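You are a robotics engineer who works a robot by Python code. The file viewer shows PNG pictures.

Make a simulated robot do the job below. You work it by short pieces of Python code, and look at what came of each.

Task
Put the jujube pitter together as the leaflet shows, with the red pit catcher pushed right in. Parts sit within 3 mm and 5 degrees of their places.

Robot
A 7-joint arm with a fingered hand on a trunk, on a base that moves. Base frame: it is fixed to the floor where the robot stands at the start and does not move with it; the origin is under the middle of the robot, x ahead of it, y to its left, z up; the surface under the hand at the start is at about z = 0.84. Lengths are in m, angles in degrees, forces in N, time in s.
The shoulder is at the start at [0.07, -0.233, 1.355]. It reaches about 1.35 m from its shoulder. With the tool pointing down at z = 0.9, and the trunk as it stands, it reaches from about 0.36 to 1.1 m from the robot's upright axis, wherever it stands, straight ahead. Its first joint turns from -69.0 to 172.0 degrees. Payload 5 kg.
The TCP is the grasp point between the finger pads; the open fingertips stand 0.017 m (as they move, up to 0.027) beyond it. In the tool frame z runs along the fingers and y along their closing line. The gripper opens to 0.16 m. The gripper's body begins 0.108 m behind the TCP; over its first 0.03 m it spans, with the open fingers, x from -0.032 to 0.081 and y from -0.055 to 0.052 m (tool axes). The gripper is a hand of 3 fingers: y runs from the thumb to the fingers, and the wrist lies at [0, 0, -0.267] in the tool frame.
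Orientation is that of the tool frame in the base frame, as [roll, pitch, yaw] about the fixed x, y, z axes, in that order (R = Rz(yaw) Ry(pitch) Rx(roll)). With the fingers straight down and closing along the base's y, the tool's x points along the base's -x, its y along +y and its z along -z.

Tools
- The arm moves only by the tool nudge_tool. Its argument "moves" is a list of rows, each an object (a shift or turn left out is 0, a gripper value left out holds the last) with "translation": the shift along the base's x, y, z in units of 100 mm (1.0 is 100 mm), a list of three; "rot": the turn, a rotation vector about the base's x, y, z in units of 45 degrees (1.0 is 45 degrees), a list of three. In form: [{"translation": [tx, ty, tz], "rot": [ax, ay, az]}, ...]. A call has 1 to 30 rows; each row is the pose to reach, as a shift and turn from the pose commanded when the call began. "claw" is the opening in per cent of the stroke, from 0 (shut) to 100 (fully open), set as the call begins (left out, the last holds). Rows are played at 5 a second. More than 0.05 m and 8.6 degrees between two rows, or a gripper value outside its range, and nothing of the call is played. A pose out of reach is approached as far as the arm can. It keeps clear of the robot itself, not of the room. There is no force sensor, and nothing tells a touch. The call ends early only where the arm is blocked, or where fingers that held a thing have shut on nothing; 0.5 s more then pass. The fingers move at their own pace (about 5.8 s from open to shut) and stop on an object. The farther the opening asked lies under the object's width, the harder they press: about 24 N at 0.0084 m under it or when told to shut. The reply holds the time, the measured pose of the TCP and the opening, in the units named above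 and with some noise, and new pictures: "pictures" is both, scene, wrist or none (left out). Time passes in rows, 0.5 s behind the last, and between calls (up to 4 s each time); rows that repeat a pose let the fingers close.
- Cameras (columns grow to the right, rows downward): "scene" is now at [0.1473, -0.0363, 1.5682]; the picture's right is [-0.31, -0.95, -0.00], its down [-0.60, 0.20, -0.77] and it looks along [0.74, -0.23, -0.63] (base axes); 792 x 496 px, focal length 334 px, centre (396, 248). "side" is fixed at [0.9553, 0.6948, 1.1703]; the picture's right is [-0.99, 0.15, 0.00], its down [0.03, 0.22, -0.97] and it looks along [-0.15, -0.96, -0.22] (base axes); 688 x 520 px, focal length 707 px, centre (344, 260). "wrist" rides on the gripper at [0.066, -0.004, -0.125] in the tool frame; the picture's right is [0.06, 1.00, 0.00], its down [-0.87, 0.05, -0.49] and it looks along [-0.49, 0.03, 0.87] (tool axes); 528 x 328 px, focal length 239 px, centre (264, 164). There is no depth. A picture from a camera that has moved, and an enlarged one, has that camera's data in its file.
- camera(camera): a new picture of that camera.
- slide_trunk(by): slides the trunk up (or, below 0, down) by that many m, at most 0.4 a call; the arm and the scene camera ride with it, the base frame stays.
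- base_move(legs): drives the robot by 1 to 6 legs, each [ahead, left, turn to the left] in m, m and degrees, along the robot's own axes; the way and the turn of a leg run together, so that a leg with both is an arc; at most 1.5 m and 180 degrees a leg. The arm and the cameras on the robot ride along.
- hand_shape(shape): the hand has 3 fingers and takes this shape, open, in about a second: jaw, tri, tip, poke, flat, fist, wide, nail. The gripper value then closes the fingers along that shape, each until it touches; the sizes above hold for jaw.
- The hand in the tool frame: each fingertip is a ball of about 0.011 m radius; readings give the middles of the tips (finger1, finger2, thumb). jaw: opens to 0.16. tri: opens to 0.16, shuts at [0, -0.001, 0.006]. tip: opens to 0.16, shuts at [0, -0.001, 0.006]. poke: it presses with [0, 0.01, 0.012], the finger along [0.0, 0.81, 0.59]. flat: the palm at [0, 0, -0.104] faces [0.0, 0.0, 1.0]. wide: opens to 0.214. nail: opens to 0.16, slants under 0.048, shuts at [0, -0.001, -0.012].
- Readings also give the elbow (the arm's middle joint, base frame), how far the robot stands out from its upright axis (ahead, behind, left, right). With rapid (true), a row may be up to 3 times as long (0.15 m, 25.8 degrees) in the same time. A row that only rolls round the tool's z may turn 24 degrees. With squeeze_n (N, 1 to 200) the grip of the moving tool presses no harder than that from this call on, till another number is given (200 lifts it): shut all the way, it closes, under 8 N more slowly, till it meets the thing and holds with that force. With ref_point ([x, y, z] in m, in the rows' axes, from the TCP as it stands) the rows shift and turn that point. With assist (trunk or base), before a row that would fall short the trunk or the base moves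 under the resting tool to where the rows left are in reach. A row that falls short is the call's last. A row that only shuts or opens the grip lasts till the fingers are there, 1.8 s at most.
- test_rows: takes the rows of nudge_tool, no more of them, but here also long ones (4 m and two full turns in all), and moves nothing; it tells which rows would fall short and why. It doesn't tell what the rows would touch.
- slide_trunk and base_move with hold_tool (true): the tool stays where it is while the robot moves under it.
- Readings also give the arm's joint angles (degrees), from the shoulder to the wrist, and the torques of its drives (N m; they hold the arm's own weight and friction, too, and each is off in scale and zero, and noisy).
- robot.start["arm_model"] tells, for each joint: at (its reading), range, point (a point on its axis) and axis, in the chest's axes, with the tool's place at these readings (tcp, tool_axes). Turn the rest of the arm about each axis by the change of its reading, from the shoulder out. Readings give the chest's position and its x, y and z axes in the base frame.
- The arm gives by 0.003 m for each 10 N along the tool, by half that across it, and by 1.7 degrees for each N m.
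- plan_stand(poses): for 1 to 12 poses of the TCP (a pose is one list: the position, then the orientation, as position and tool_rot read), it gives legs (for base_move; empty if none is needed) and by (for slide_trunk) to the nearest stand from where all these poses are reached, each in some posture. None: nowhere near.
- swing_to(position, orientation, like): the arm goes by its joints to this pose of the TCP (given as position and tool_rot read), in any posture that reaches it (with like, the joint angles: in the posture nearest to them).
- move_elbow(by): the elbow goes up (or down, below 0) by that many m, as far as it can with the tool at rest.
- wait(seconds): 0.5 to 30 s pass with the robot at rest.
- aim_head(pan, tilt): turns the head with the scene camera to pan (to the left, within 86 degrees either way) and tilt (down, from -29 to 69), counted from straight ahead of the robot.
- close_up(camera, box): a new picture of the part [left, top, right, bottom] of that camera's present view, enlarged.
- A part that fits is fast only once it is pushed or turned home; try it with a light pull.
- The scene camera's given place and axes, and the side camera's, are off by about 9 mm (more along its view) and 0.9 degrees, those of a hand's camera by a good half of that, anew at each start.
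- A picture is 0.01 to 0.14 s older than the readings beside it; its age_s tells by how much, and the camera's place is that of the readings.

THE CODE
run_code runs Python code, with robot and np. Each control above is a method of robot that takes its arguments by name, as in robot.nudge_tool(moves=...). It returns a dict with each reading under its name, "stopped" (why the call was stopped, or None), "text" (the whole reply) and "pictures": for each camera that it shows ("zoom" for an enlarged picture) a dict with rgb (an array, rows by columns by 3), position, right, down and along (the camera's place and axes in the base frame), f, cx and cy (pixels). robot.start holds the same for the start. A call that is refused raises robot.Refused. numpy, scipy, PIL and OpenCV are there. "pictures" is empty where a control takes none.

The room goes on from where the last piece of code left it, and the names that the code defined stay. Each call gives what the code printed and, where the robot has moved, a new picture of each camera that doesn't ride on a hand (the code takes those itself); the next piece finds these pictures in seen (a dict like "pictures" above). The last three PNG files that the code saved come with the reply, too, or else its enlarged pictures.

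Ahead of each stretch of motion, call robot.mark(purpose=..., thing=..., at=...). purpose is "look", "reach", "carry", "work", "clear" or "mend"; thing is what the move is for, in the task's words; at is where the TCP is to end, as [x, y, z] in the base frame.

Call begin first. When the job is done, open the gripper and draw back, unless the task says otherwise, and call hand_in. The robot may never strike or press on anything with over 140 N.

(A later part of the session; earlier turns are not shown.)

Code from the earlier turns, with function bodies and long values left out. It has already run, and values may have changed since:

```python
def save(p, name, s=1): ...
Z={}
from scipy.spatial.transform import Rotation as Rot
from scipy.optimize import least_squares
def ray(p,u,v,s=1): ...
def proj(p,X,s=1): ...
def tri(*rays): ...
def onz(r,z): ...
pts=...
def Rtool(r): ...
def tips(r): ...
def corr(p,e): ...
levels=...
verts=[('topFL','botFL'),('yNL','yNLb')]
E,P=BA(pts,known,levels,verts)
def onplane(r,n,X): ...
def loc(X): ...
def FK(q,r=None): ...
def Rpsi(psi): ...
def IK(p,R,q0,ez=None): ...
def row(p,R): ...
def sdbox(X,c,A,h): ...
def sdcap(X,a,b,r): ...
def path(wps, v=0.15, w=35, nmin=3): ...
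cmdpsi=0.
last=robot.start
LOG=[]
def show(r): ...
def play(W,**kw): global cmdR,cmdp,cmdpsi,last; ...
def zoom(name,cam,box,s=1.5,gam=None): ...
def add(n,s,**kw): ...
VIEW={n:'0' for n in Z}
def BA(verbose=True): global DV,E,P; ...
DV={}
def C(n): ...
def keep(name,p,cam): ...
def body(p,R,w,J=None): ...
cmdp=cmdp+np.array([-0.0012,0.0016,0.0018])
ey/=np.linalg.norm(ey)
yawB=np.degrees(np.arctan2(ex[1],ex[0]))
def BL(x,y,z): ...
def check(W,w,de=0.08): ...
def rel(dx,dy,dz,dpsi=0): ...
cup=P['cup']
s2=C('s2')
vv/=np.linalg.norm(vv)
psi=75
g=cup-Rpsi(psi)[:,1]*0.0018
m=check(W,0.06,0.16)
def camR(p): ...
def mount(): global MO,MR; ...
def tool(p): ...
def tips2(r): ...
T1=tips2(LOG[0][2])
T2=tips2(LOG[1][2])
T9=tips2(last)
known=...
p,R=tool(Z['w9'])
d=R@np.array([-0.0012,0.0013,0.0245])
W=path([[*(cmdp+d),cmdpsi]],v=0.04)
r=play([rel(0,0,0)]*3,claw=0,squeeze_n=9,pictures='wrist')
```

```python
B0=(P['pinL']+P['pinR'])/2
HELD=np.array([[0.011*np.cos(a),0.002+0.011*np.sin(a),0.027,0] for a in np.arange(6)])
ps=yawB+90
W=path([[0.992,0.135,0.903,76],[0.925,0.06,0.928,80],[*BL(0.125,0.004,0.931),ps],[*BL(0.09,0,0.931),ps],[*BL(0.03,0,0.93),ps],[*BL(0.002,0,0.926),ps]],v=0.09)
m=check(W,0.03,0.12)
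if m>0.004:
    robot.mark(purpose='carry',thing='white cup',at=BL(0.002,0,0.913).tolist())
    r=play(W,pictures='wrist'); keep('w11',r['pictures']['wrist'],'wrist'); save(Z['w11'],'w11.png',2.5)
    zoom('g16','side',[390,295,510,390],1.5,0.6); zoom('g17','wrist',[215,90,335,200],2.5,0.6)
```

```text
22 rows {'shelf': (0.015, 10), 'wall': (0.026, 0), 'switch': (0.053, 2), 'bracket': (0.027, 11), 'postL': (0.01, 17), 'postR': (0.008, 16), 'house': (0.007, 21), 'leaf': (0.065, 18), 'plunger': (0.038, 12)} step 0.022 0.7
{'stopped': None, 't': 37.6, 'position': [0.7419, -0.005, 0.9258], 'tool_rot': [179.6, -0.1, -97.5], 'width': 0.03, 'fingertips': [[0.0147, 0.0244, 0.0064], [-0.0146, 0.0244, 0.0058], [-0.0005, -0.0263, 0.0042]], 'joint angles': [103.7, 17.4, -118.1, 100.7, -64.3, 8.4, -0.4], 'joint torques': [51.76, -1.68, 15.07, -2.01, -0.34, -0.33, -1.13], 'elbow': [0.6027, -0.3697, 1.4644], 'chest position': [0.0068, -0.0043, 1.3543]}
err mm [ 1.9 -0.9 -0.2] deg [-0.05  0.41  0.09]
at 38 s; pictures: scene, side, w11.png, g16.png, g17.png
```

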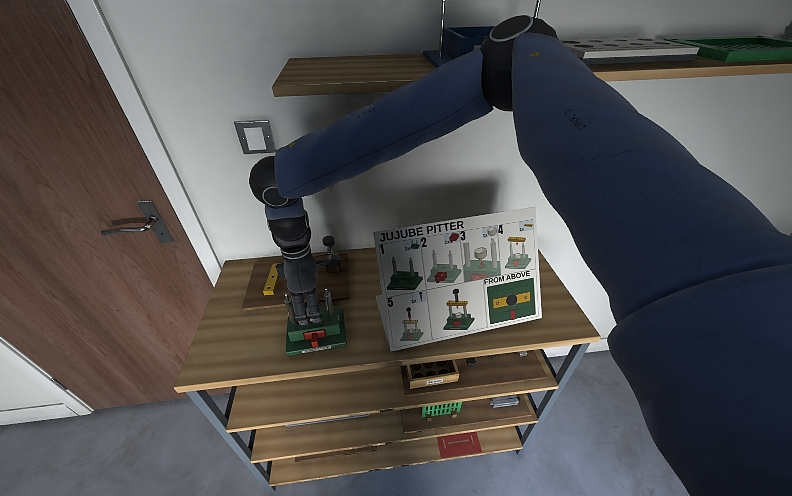

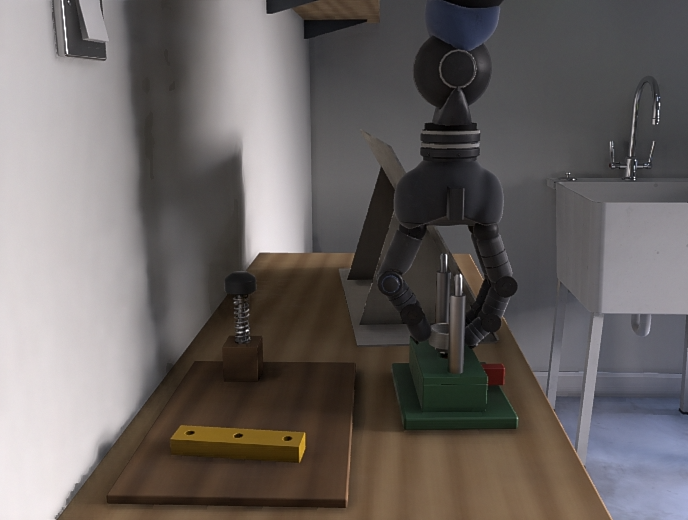

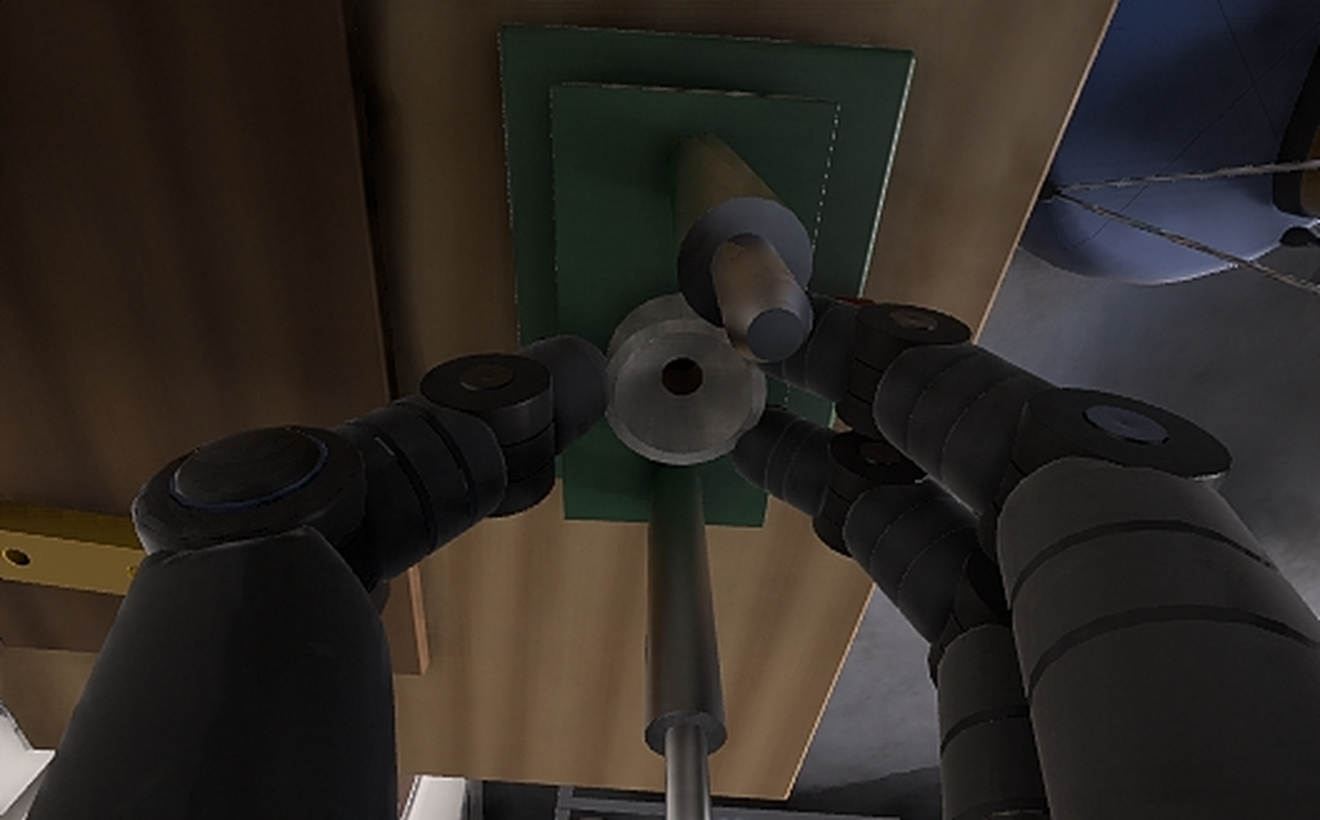

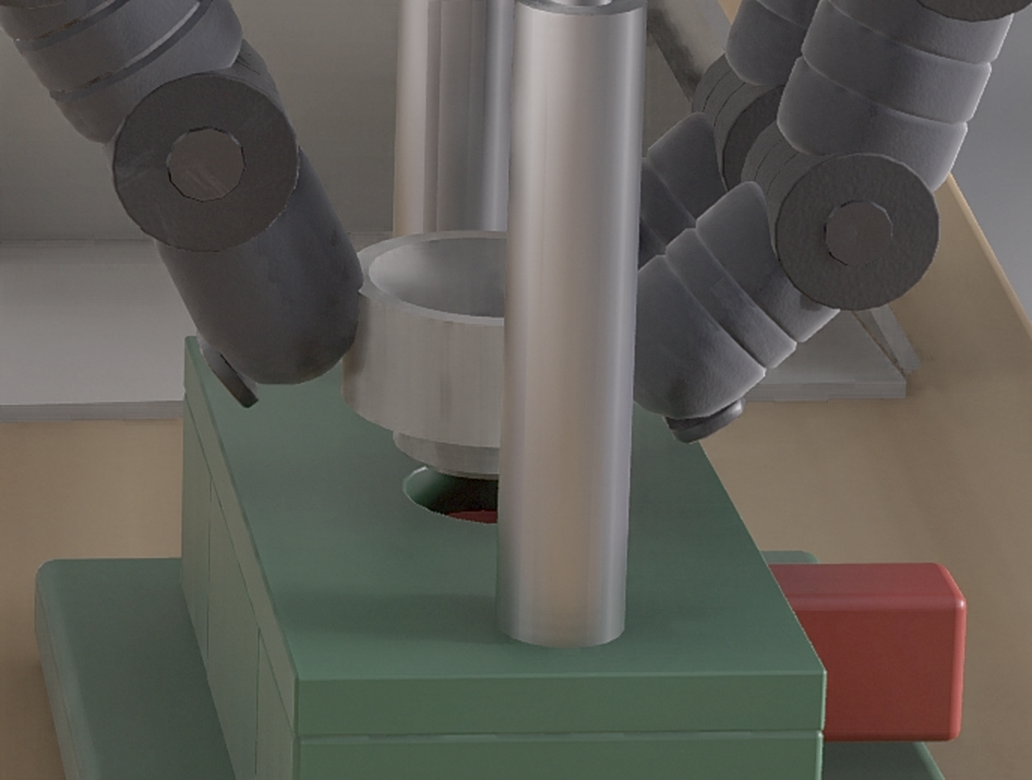

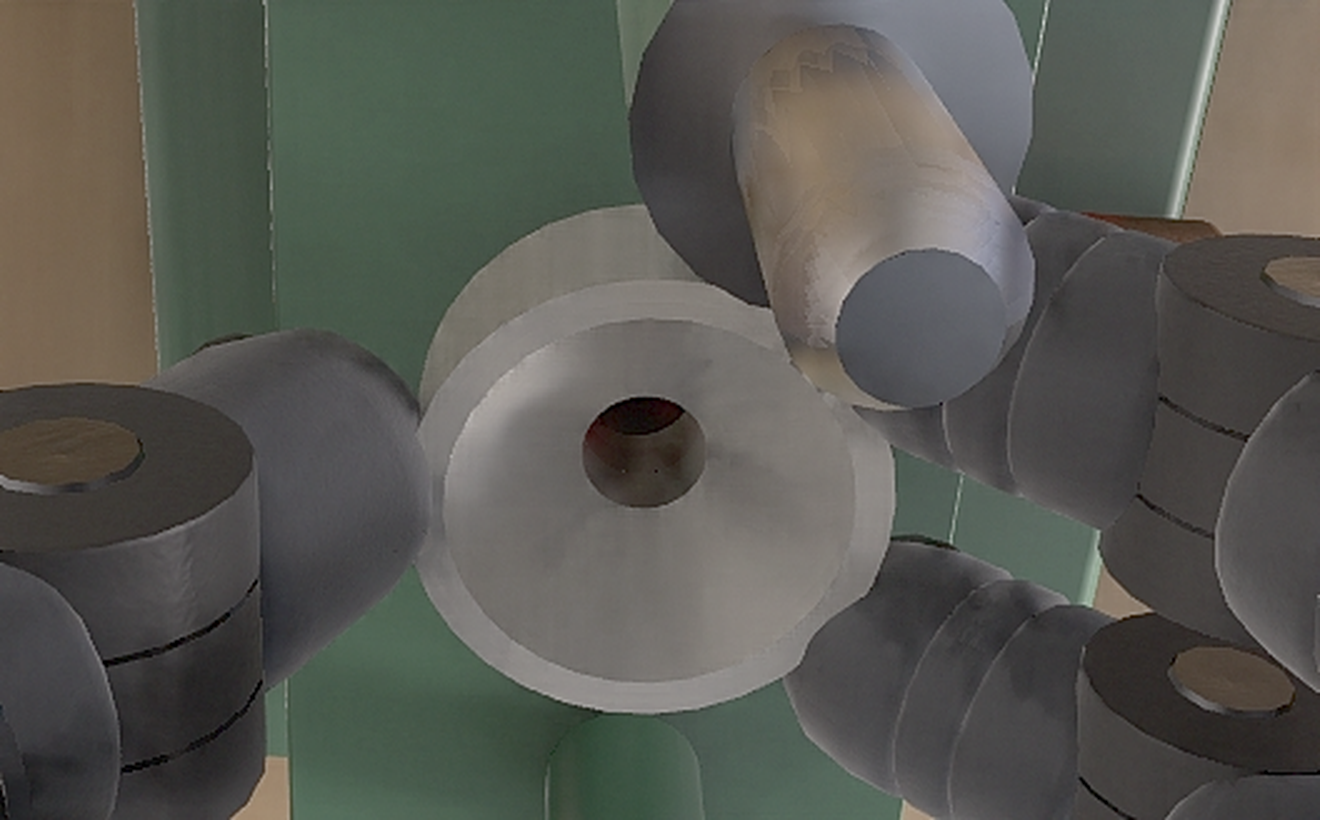

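```python
add('w11',2.5,topBR=(552,87),topFR=(838,103),topFL=(764,527),topBL=(565,518),shL=(686,733),shR=(745,260))
add('g17',2.5,pinR=(921,328))
add('g16',1.5,topBR=(187,336),topBL=(297,680),topFL=(826,670))
add('h1',1.5,shL=(333,206),shR=(687,152)); add('s1',1,shL=(352,144),shR=(314,82))
pts['hole']=[o for o in pts['hole'] if o[0]!='s1']
levels[1].append('topBL'); levels.append(['shL','shR']); verts+=[('shL','pinL'),('shR','pinR')]
BA(False); B0=(P['pinL']+P['pinR'])/2
print(np.c_[E[:,:3]*1000,np.degrees(E[:,3:])].round(2),B0)
for k in ['pinL','pinR','shL','shR','hole','topFL','topFR','topBL','topBR']: print(k,loc(P[k]),[float(round(1000*np.linalg.norm(np.cross(P[k]-o,d)),1)) for o,d in [ray(C(n),u,v,s_) for n,u,v,s_ in pts[k]]])
def fitcircle(obs,c0,r0):
    rays=[ray(C(n),u,v,s) for n,s,L in obs for u,v in L]
    def f(x): return [(np.linalg.norm(onz(r_,x[2])[:2]-x[:2])-x[3])*1000 for r_ in rays]
    s=least_squares(f,[*c0,r0],x_scale=0.01); return s.x,np.abs(s.fun).max()
x,e=fitcircle([('g17',2.5,[(650,318),(444,500),(640,682),(856,495),(500,378),(500,628),(790,625)]),('g16',1.5,[(368,276),(500,317),(500,237),(420,308)])],[*B0[:2],0.923],0.016); print(loc(x[:3]),x[3],e)
x,e=fitcircle([('g17',2.5,[(650,280),(895,495),(640,713),(480,655),(480,348)]),('g16',1.5,[(500,326),(500,231),(400,312),(400,238)])],[*B0[:2],0.923],0.019); print(loc(x[:3]),x[3],e)
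for uv in [(394,440),(402,487),(343,395)]: print(loc(onplane(ray(C('g16'),*uv,1.5),ey,B0-ey*0.002)))
```

```text
[[-2.08 -3.67  5.54  0.03  0.55  1.1 ]
 [-1.64 -3.73  0.04 -0.57 -0.06  0.41]
 [-2.91 -0.59  4.07  0.16 -0.29  0.5 ]] [ 0.7381 -0.0041  0.9958]
pinL [0.     0.046  0.9957] [0.1, 0.2, 0.1, 0.2]
pinR [-0.     -0.046   0.9958] [0.1, 0.1, 0.1, 0.2]
shL [-0.      0.046   0.9746] [0.2, 0.1, 0.3]
shR [-0.0001 -0.0462  0.9749] [0.5, 0.2, 0.4]
hole [0.0003 0.     0.8937] [0.1, 0.2, 0.2, 0.1]
topFL [-0.0298  0.0615  0.8938] [0.1, 0.4, 0.1, 0.3, 0.1, 0.1, 0.1]
topFR [-0.0297 -0.0617  0.8937] [0.2, 0.1, 0.1, 0.1, 0.1, 0.1]
topBL [0.0348 0.0613 0.8935] [0.1, 0.1]
topBR [ 0.0346 -0.0619  0.8937] [0.3, 0.1, 0.2, 0.2, 0.2, 0.2]
[ 0.002  -0.0011  0.9233] 0.015956887657039683 0.40071981392734296
[ 0.0018 -0.0008  0.9233] 0.018976344001075746 0.2636210581784294
[ 0.0139 -0.002   0.9003]
[ 0.0127 -0.002   0.8937]
[ 0.0208 -0.002   0.9067]
at 38 s; pictures: none, as the robot has not moved
```

```python
W=path([rel(-0.0018,0.0009,-0.002),rel(-0.0018,0.0009,-0.013)],v=0.012)
r=play(W,pictures='wrist'); keep('w12',r['pictures']['wrist'],'wrist')
zoom('g18','side',[390,295,510,390],1.5,0.6); zoom('g19','wrist',[215,90,335,200],2.5,0.6);
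```

```text
{'stopped': None, 't': 39.3, 'position': [0.7377, -0.0026, 0.9125], 'tool_rot': [179.7, -0.1, -97.5], 'width': 0.0304, 'fingertips': [[0.0147, 0.0244, 0.0064], [-0.0146, 0.0244, 0.0058], [-0.0005, -0.0263, 0.0042]], 'joint angles': [102.8, 17.1, -118.3, 100.6, -63.9, 7.5, -0.2], 'joint torques': [51.44, -2.2, 15.8, -0.19, 0.15, 0.29, -1.1], 'elbow': [0.6057, -0.369, 1.4596], 'chest position': [0.0071, -0.0045, 1.3543]}
err mm [-0.6  0.4 -0.5] deg [-0.06  0.31  0.09]
at 39 s; pictures: scene, side, g18.png, g19.png
```

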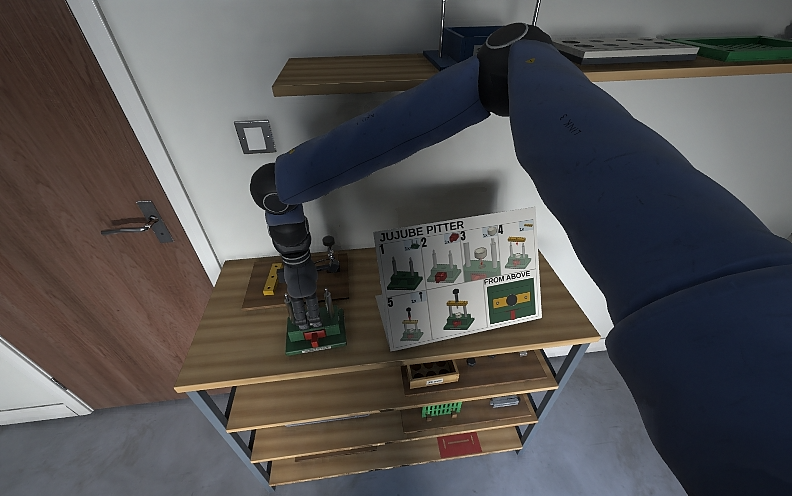

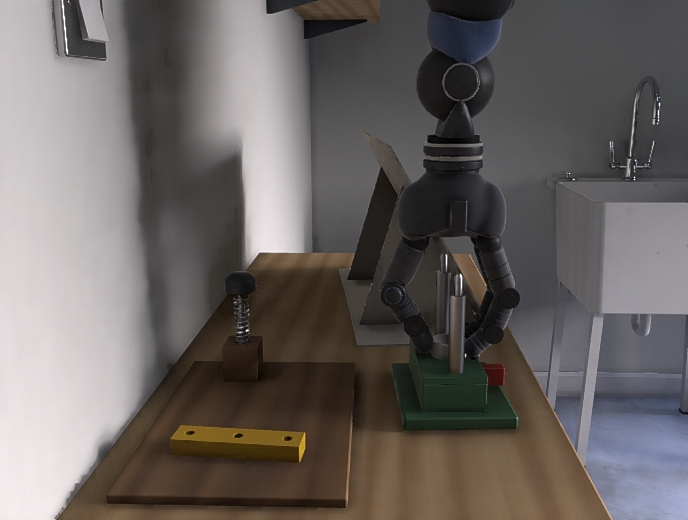

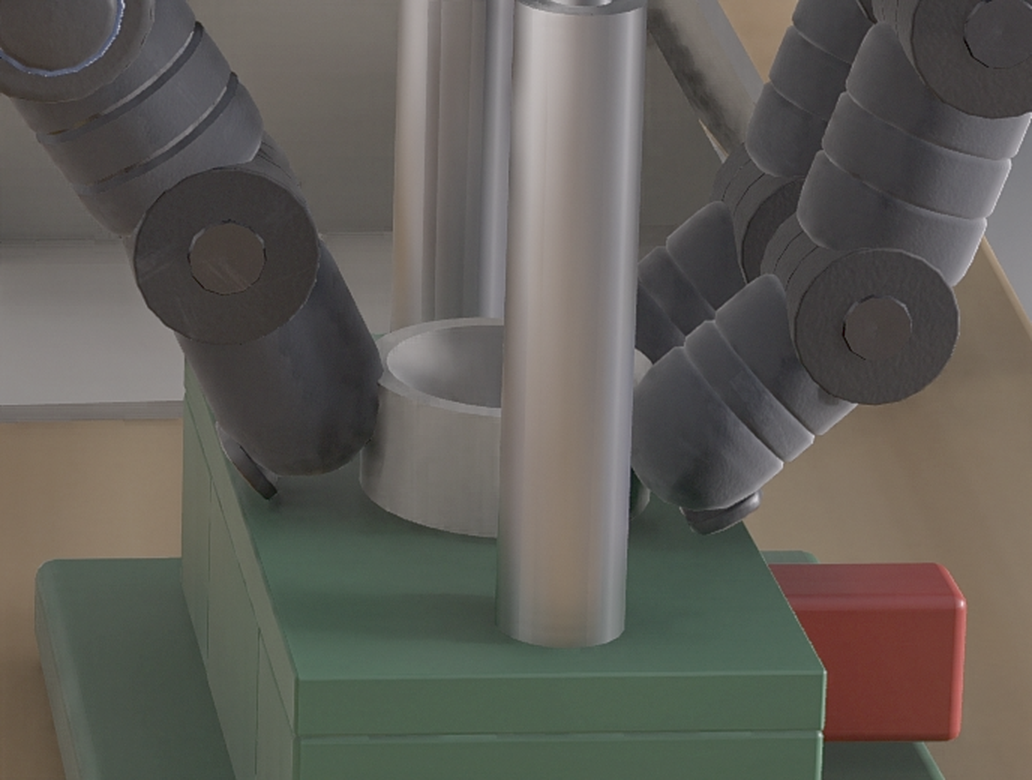

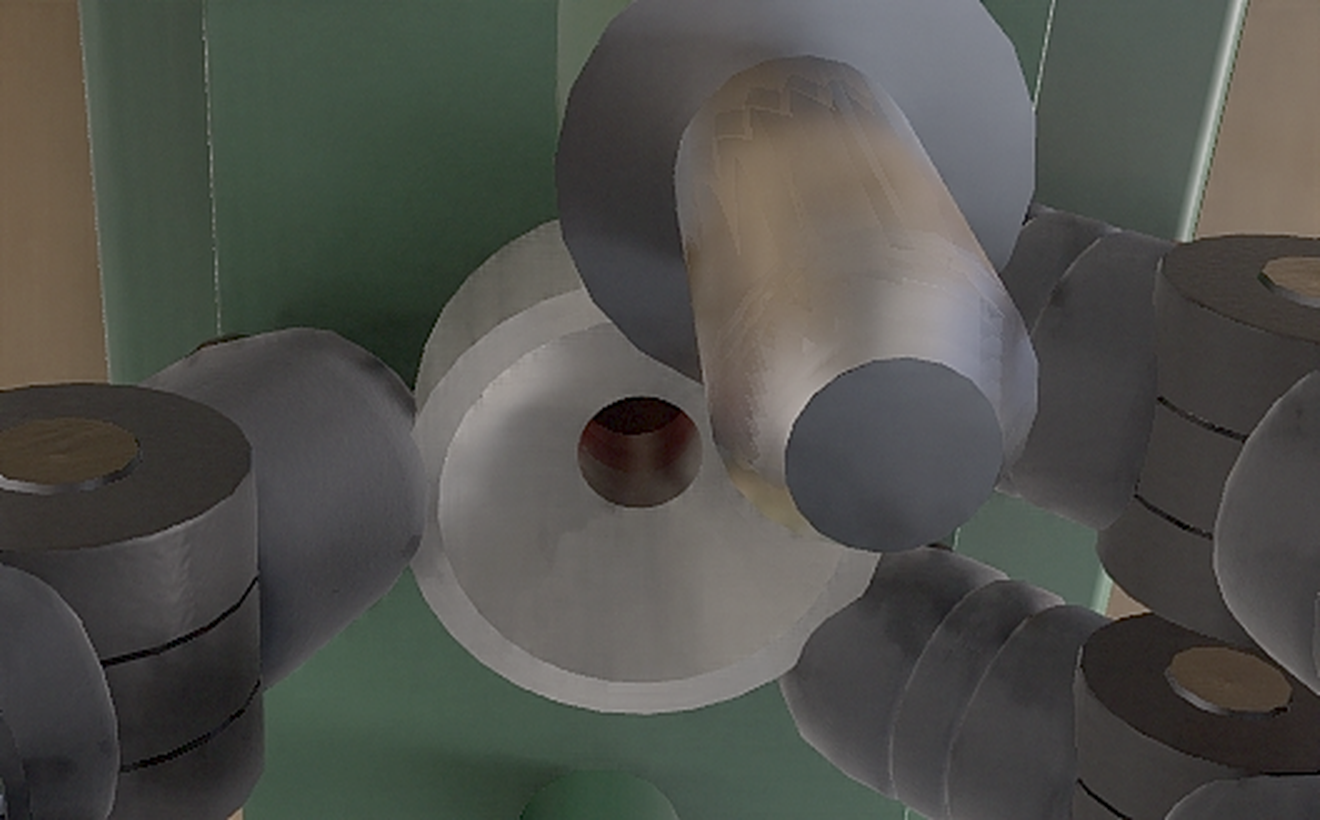

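```python
HELD=np.zeros((0,4))
bar=P['y2']; dv=P['y1']-P['y3']; yawY=np.degrees(np.arctan2(dv[1],dv[0])); print(bar,yawY,np.linalg.norm(dv))
ps=yawB+90
robot.mark(purpose='clear',thing='white cup',at=BL(0.1,0,0.94).tolist())
r=play([rel(0.0005,0,0)]*2,claw=30)
W=path([[*BL(0.003,0,0.936),ps],[*BL(0.03,0,0.941),ps],[*BL(0.095,0.002,0.932),ps],[0.885,0.06,0.922,50],[0.945,0.092,0.91,0],[bar[0],bar[1]+0.0005,0.893,yawY]],v=0.09)
m=check(W,0.048,0.15)
if m>0.004:
    robot.mark(purpose='reach',thing='yellow bar',at=[bar[0],bar[1],0.867])
    r=play(W,pictures='wrist'); keep('w13',r['pictures']['wrist'],'wrist'); save(Z['w13'],'w13.png',2.5)
    zoom('g20','side',[150,365,320,480],1.5,0.6); zoom('g21','scene',[265,285,365,360],1.5,0.7)
```

```text
[0.9657 0.0901 0.8654] -16.22092833286108 0.09225551511435258
{'stopped': None, 't': 40.7, 'position': [0.7391, -0.004, 0.9134], 'tool_rot': [179.6, -0.1, -97.5], 'width': 0.0482, 'fingertips': [[0.0152, 0.0332, 0.0056], [-0.015, 0.0336, 0.0075], [0.0002, -0.0353, 0.0048]], 'joint angles': [102.7, 17.2, -118.4, 100.5, -63.9, 7.5, -0.3], 'joint torques': [52.68, -1.31, 15.31, -1.78, -0.27, -0.31, -1.17], 'elbow': [0.6083, -0.3671, 1.4614], 'chest position': [0.0067, -0.0044, 1.3543]}
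err mm [ 0.3 -0.9  0.4] deg [-0.05  0.41  0.09]
24 rows {'shelf': (0.028, 9), 'wall': (0.081, 23), 'switch': (0.069, 23), 'bracket': (0.042, 8), 'postL': (0.008, 5), 'postR': (0.009, 5), 'house': (0.008, 0), 'leaf': (0.065, 3), 'plunger': (0.051, 8)} step 0.022 8.1
{'stopped': None, 't': 46.0, 'position': [0.9678, 0.089, 0.8929], 'tool_rot': [179.9, -0.2, 163.8], 'width': 0.0483, 'fingertips': [[0.0152, 0.0332, 0.0056], [-0.015, 0.0336, 0.0075], [0.0002, -0.0353, 0.0048]], 'joint angles': [91.9, -3.5, -114.6, 46.1, -72.8, 18.2, 68.2], 'joint torques': [61.08, -1.61, 10.54, -4.04, -0.17, -0.41, -1.11], 'elbow': [0.6303, -0.165, 1.3628], 'chest position': [0.0077, -0.0019, 1.3582]}
err mm [ 2.1 -1.6 -0.1] deg [0.15 0.16 0.02]
at 46 s; pictures: scene, side, w13.png, g20.png, g21.png
```

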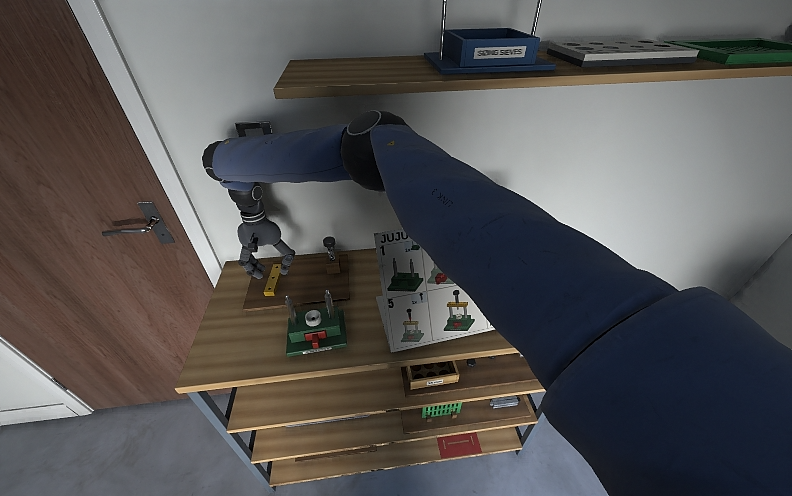

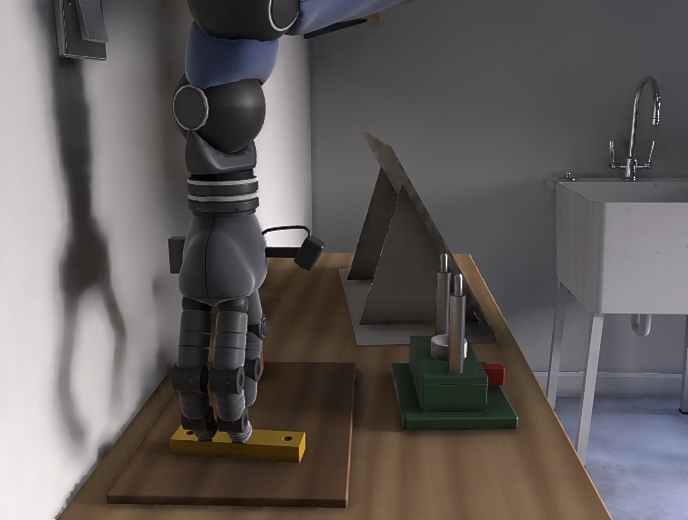

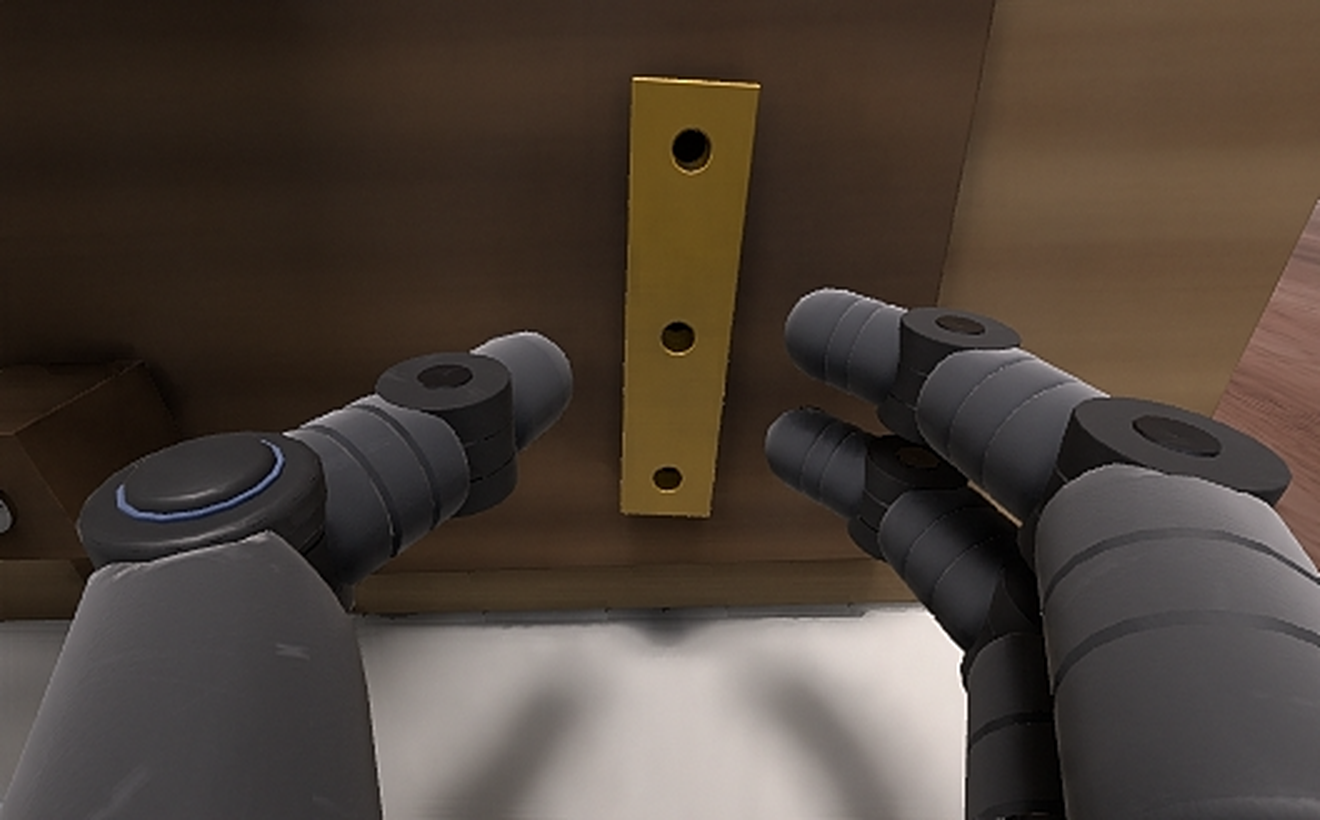

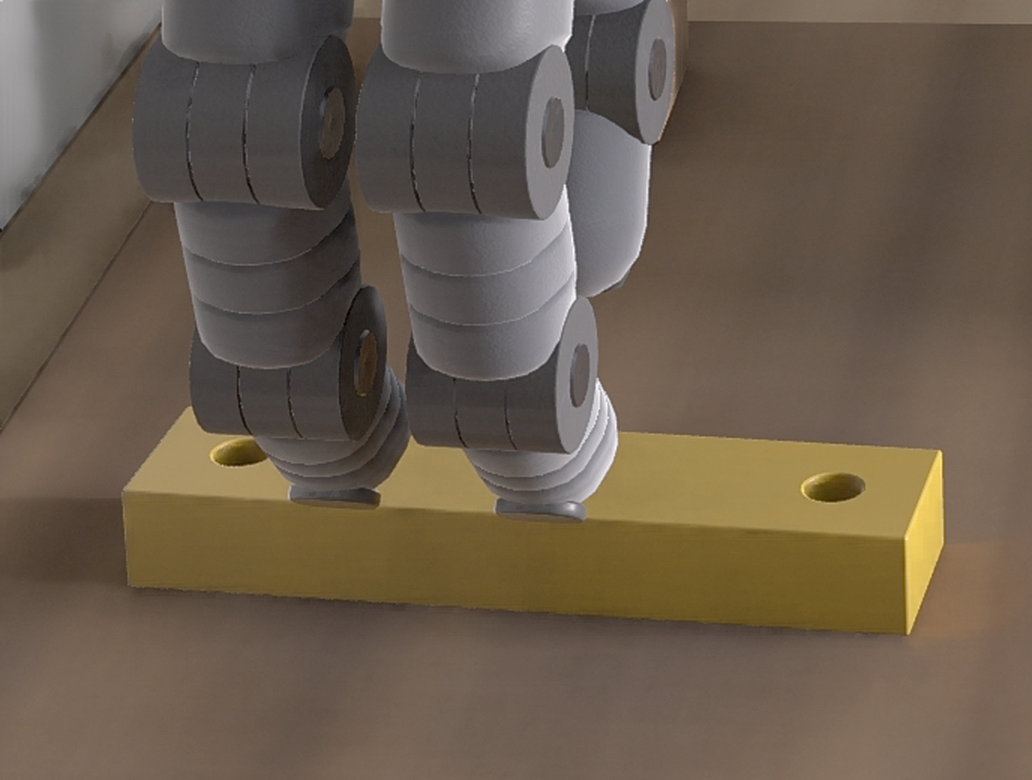

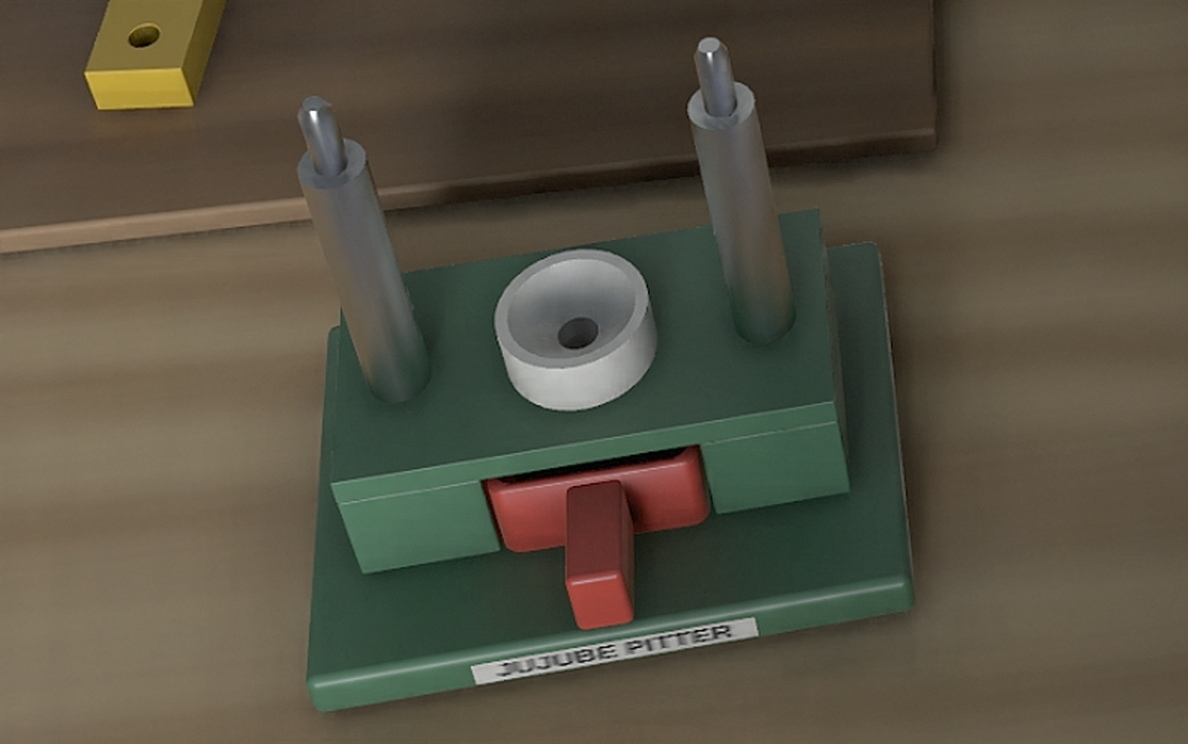

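```python
add('w13',2.5,y1=(667,478),y2=(677.5,338),y3=(691,150),yFR=(620,513),yFL=(710,518),yNR=(633,78),yNL=(760,85))
BA(False); mount(); B0=(P['pinL']+P['pinR'])/2
def tool2(n):
    return tool(corr(Z[n],DV.get(('wrist',VIEW[n]),np.zeros(6))))
p,R=tool2('w13'); print(p,[R.T@(P[k]-p) for k in ['y1','y2','y3']],P['brdNL'])
t=R.T@(P['y2']-p); d=R@np.array([t[0],t[1]+0.0003,0]); d[2]=0.867-p[2]; print(d)
r=play(path([[*(cmdp+d),cmdpsi]],v=0.035))
r=play([rel(0,0,0)]*3,claw=0,squeeze_n=12,pictures='wrist'); keep('w14',r['pictures']['wrist'],'wrist'); save(Z['w14'],'w14.png',2.5)
zoom('g22','side',[150,365,320,480],1.5,0.6); zoom('g23','scene',[230,255,320,310],1.5,0.7);
```

```text
mount [ 0.0663 -0.0045 -0.1248] [0.0009 0.001  0.0008]
[0.9686 0.0893 0.8932] [array([-0.043 ,  0.0004,  0.0276]), array([0.0031, 0.0004, 0.0277]), array([0.0492, 0.0005, 0.0279])] [0.8786 0.1831 0.8485]
[-0.0028  0.0015 -0.0262]
{'stopped': None, 't': 47.8, 'position': [0.9643, 0.0917, 0.8665], 'tool_rot': [179.9, -0.1, 163.9], 'width': 0.0482, 'fingertips': [[0.0152, 0.0332, 0.0056], [-0.015, 0.0336, 0.0075], [0.0002, -0.0353, 0.0048]], 'joint angles': [90.2, -3.8, -114.8, 45.4, -71.7, 17.2, 68.1], 'joint torques': [57.85, -1.78, 9.73, -3.05, -0.18, -0.24, -1.13], 'elbow': [0.6291, -0.1601, 1.3455], 'chest position': [0.0074, -0.0018, 1.3583]}
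err mm [ 1.3 -0.4 -0.3] deg [0.12 0.07 0.12]
{'stopped': None, 't': 50.0, 'position': [0.9648, 0.0906, 0.867], 'tool_rot': [-180.0, -0.1, 163.9], 'width': 0.0262, 'fingertips': [[0.0153, 0.0223, 0.0055], [-0.0147, 0.0222, 0.0057], [0.0003, -0.0231, 0.004]], 'joint angles': [90.2, -3.8, -114.8, 45.4, -71.8, 17.1, 68.1], 'joint torques': [59.25, -2.52, 10.33, -3.07, 0.2, -0.24, -1.12], 'elbow': [0.6262, -0.1609, 1.3425], 'chest position': [0.0072, -0.0019, 1.3582]}
err mm [ 1.8 -1.5  0.2] deg [0.03 0.1  0.12]
at 50 s; pictures: scene, side, w14.png, g22.png, g23.png
```

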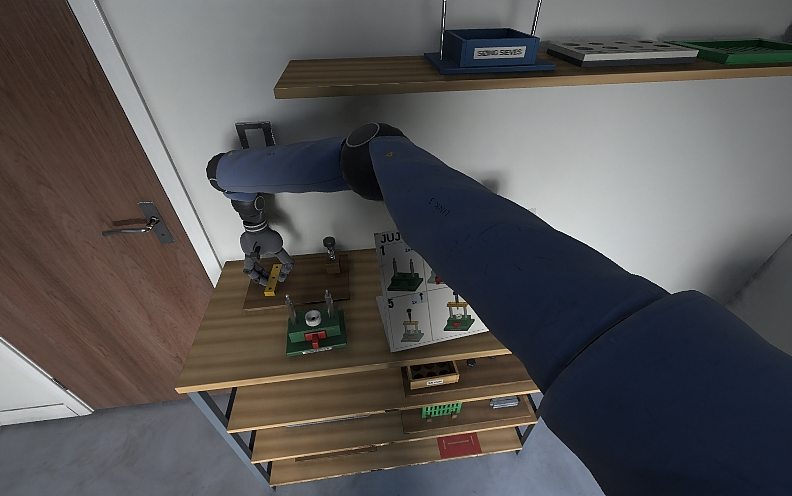

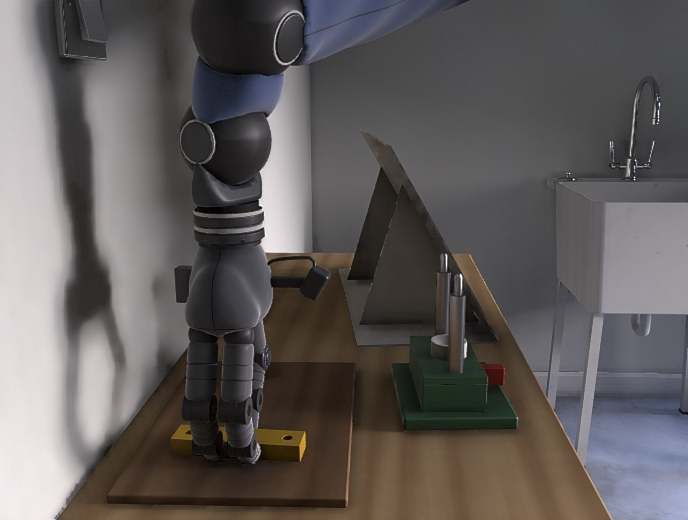

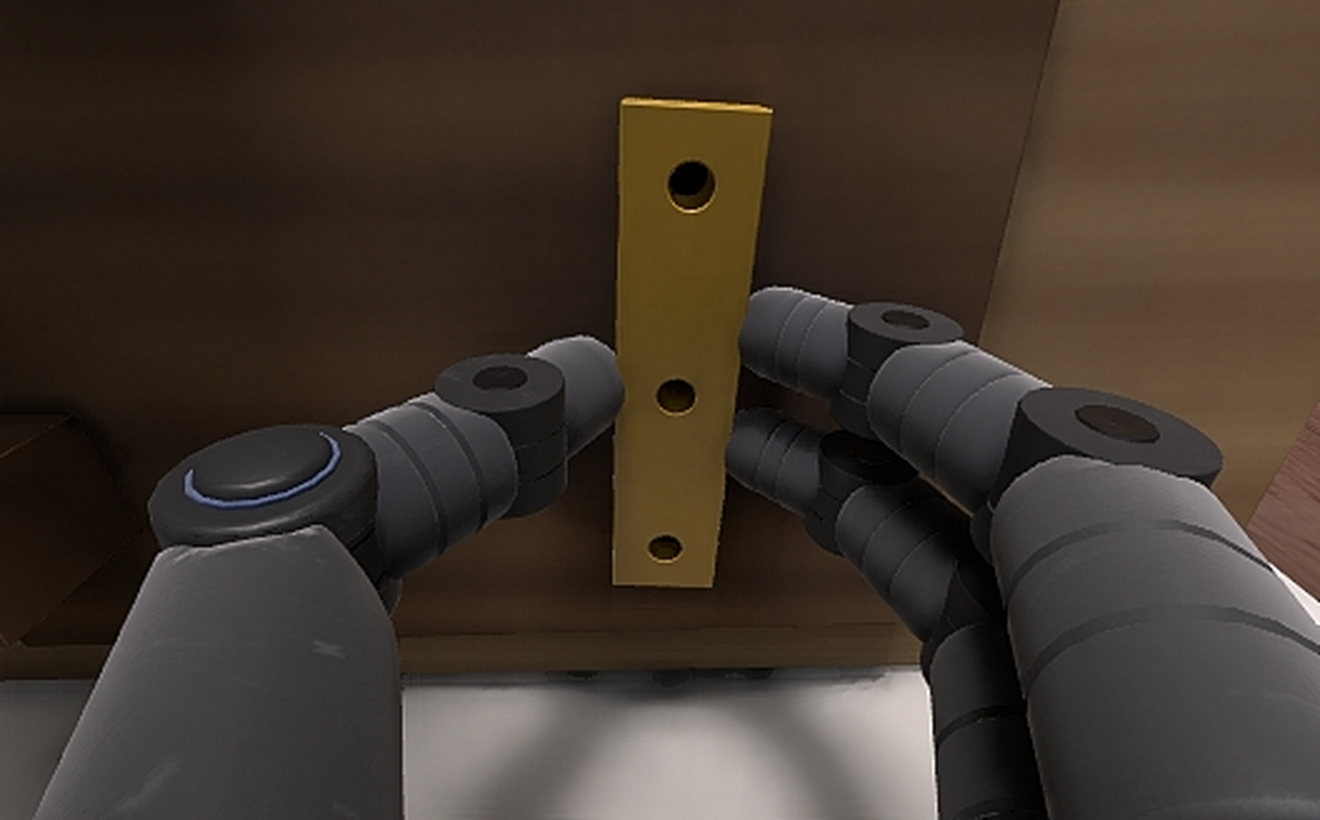

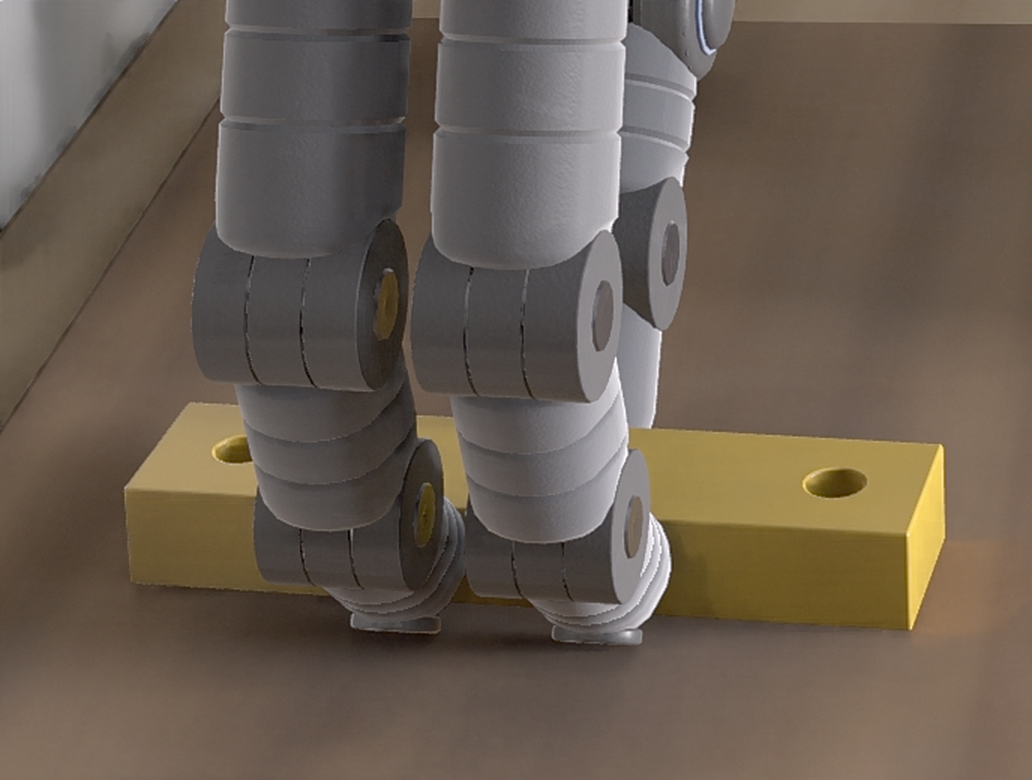

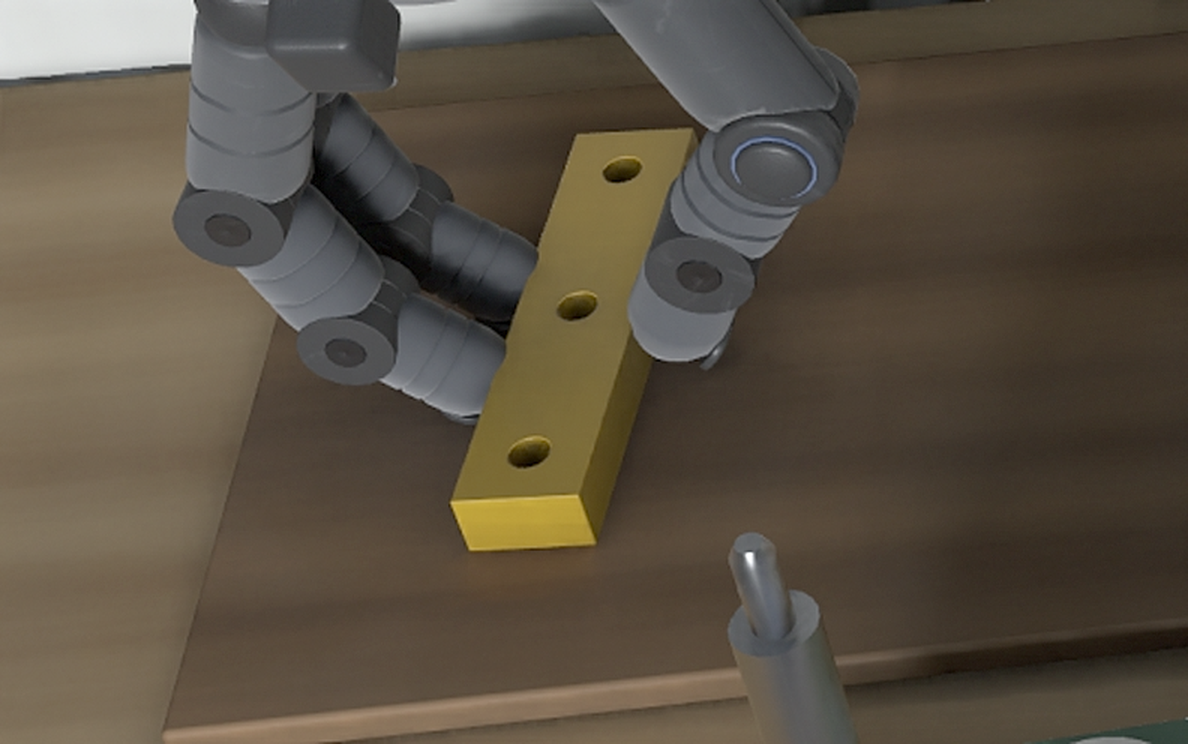

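```python
HELD=np.array([[x,y,0.018,0] for x in np.linspace(-0.06,0.06,13) for y in [-0.014,0,0.014]])
ps=yawB+90
W=path([[0.958,0.094,0.89,yawY+2],[0.86,0.135,0.965,25],[0.775,0.11,1.027,62],[*BL(0,0.035,1.03),ps-2],[*BL(-0.0005,0,1.02),ps]],v=0.13,w=33)
m=min(check(W,0.026,0.15),check(W,0.026,0.05))
if m>0.003:
    robot.mark(purpose='carry',thing='yellow bar',at=BL(0,0,0.993).tolist())
    r=play(W,pictures='wrist'); keep('w15',r['pictures']['wrist'],'wrist'); 
    zoom('g26','wrist',[190,30,350,245],2.5,0.7)
    zoom('g24','side',[395,210,515,300],1.5,0.6); zoom('g25','scene',[260,268,360,335],1.5,0.7)
```

```text
20 rows {'shelf': (0.039, 3), 'wall': (0.067, 0), 'switch': (0.078, 1), 'bracket': (0.092, 2), 'postL': (0.007, 19), 'postR': (0.007, 19), 'house': (0.077, 7), 'leaf': (0.088, 19), 'plunger': (0.084, 0)} step 0.029 7.5
20 rows {'shelf': (0.035, 5), 'wall': (0.067, 0), 'switch': (0.075, 0), 'bracket': (0.072, 4), 'postL': (0.007, 19), 'postR': (0.007, 19), 'house': (0.077, 7), 'leaf': (0.088, 19), 'plunger': (0.084, 0)} step 0.029 7.5
{'stopped': None, 't': 54.4, 'position': [0.7362, -0.0044, 1.0173], 'tool_rot': [179.7, 0.2, -97.7], 'width': 0.0248, 'fingertips': [[0.0153, 0.0223, 0.0055], [-0.0151, 0.0223, 0.0062], [0.0003, -0.0231, 0.004]], 'joint angles': [112.3, 17.4, -118.8, 103.7, -63.9, 15.5, 2.3], 'joint torques': [51.64, -1.96, 15.26, -4.03, -0.31, -0.28, -1.13], 'elbow': [0.5802, -0.3676, 1.5494], 'chest position': [0.0084, -0.0034, 1.3584]}
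err mm [-1.4 -0.6 -2.7] deg [ 0.24  0.27 -0.11]
at 54 s; pictures: scene, side, g26.png, g24.png, g25.png
```

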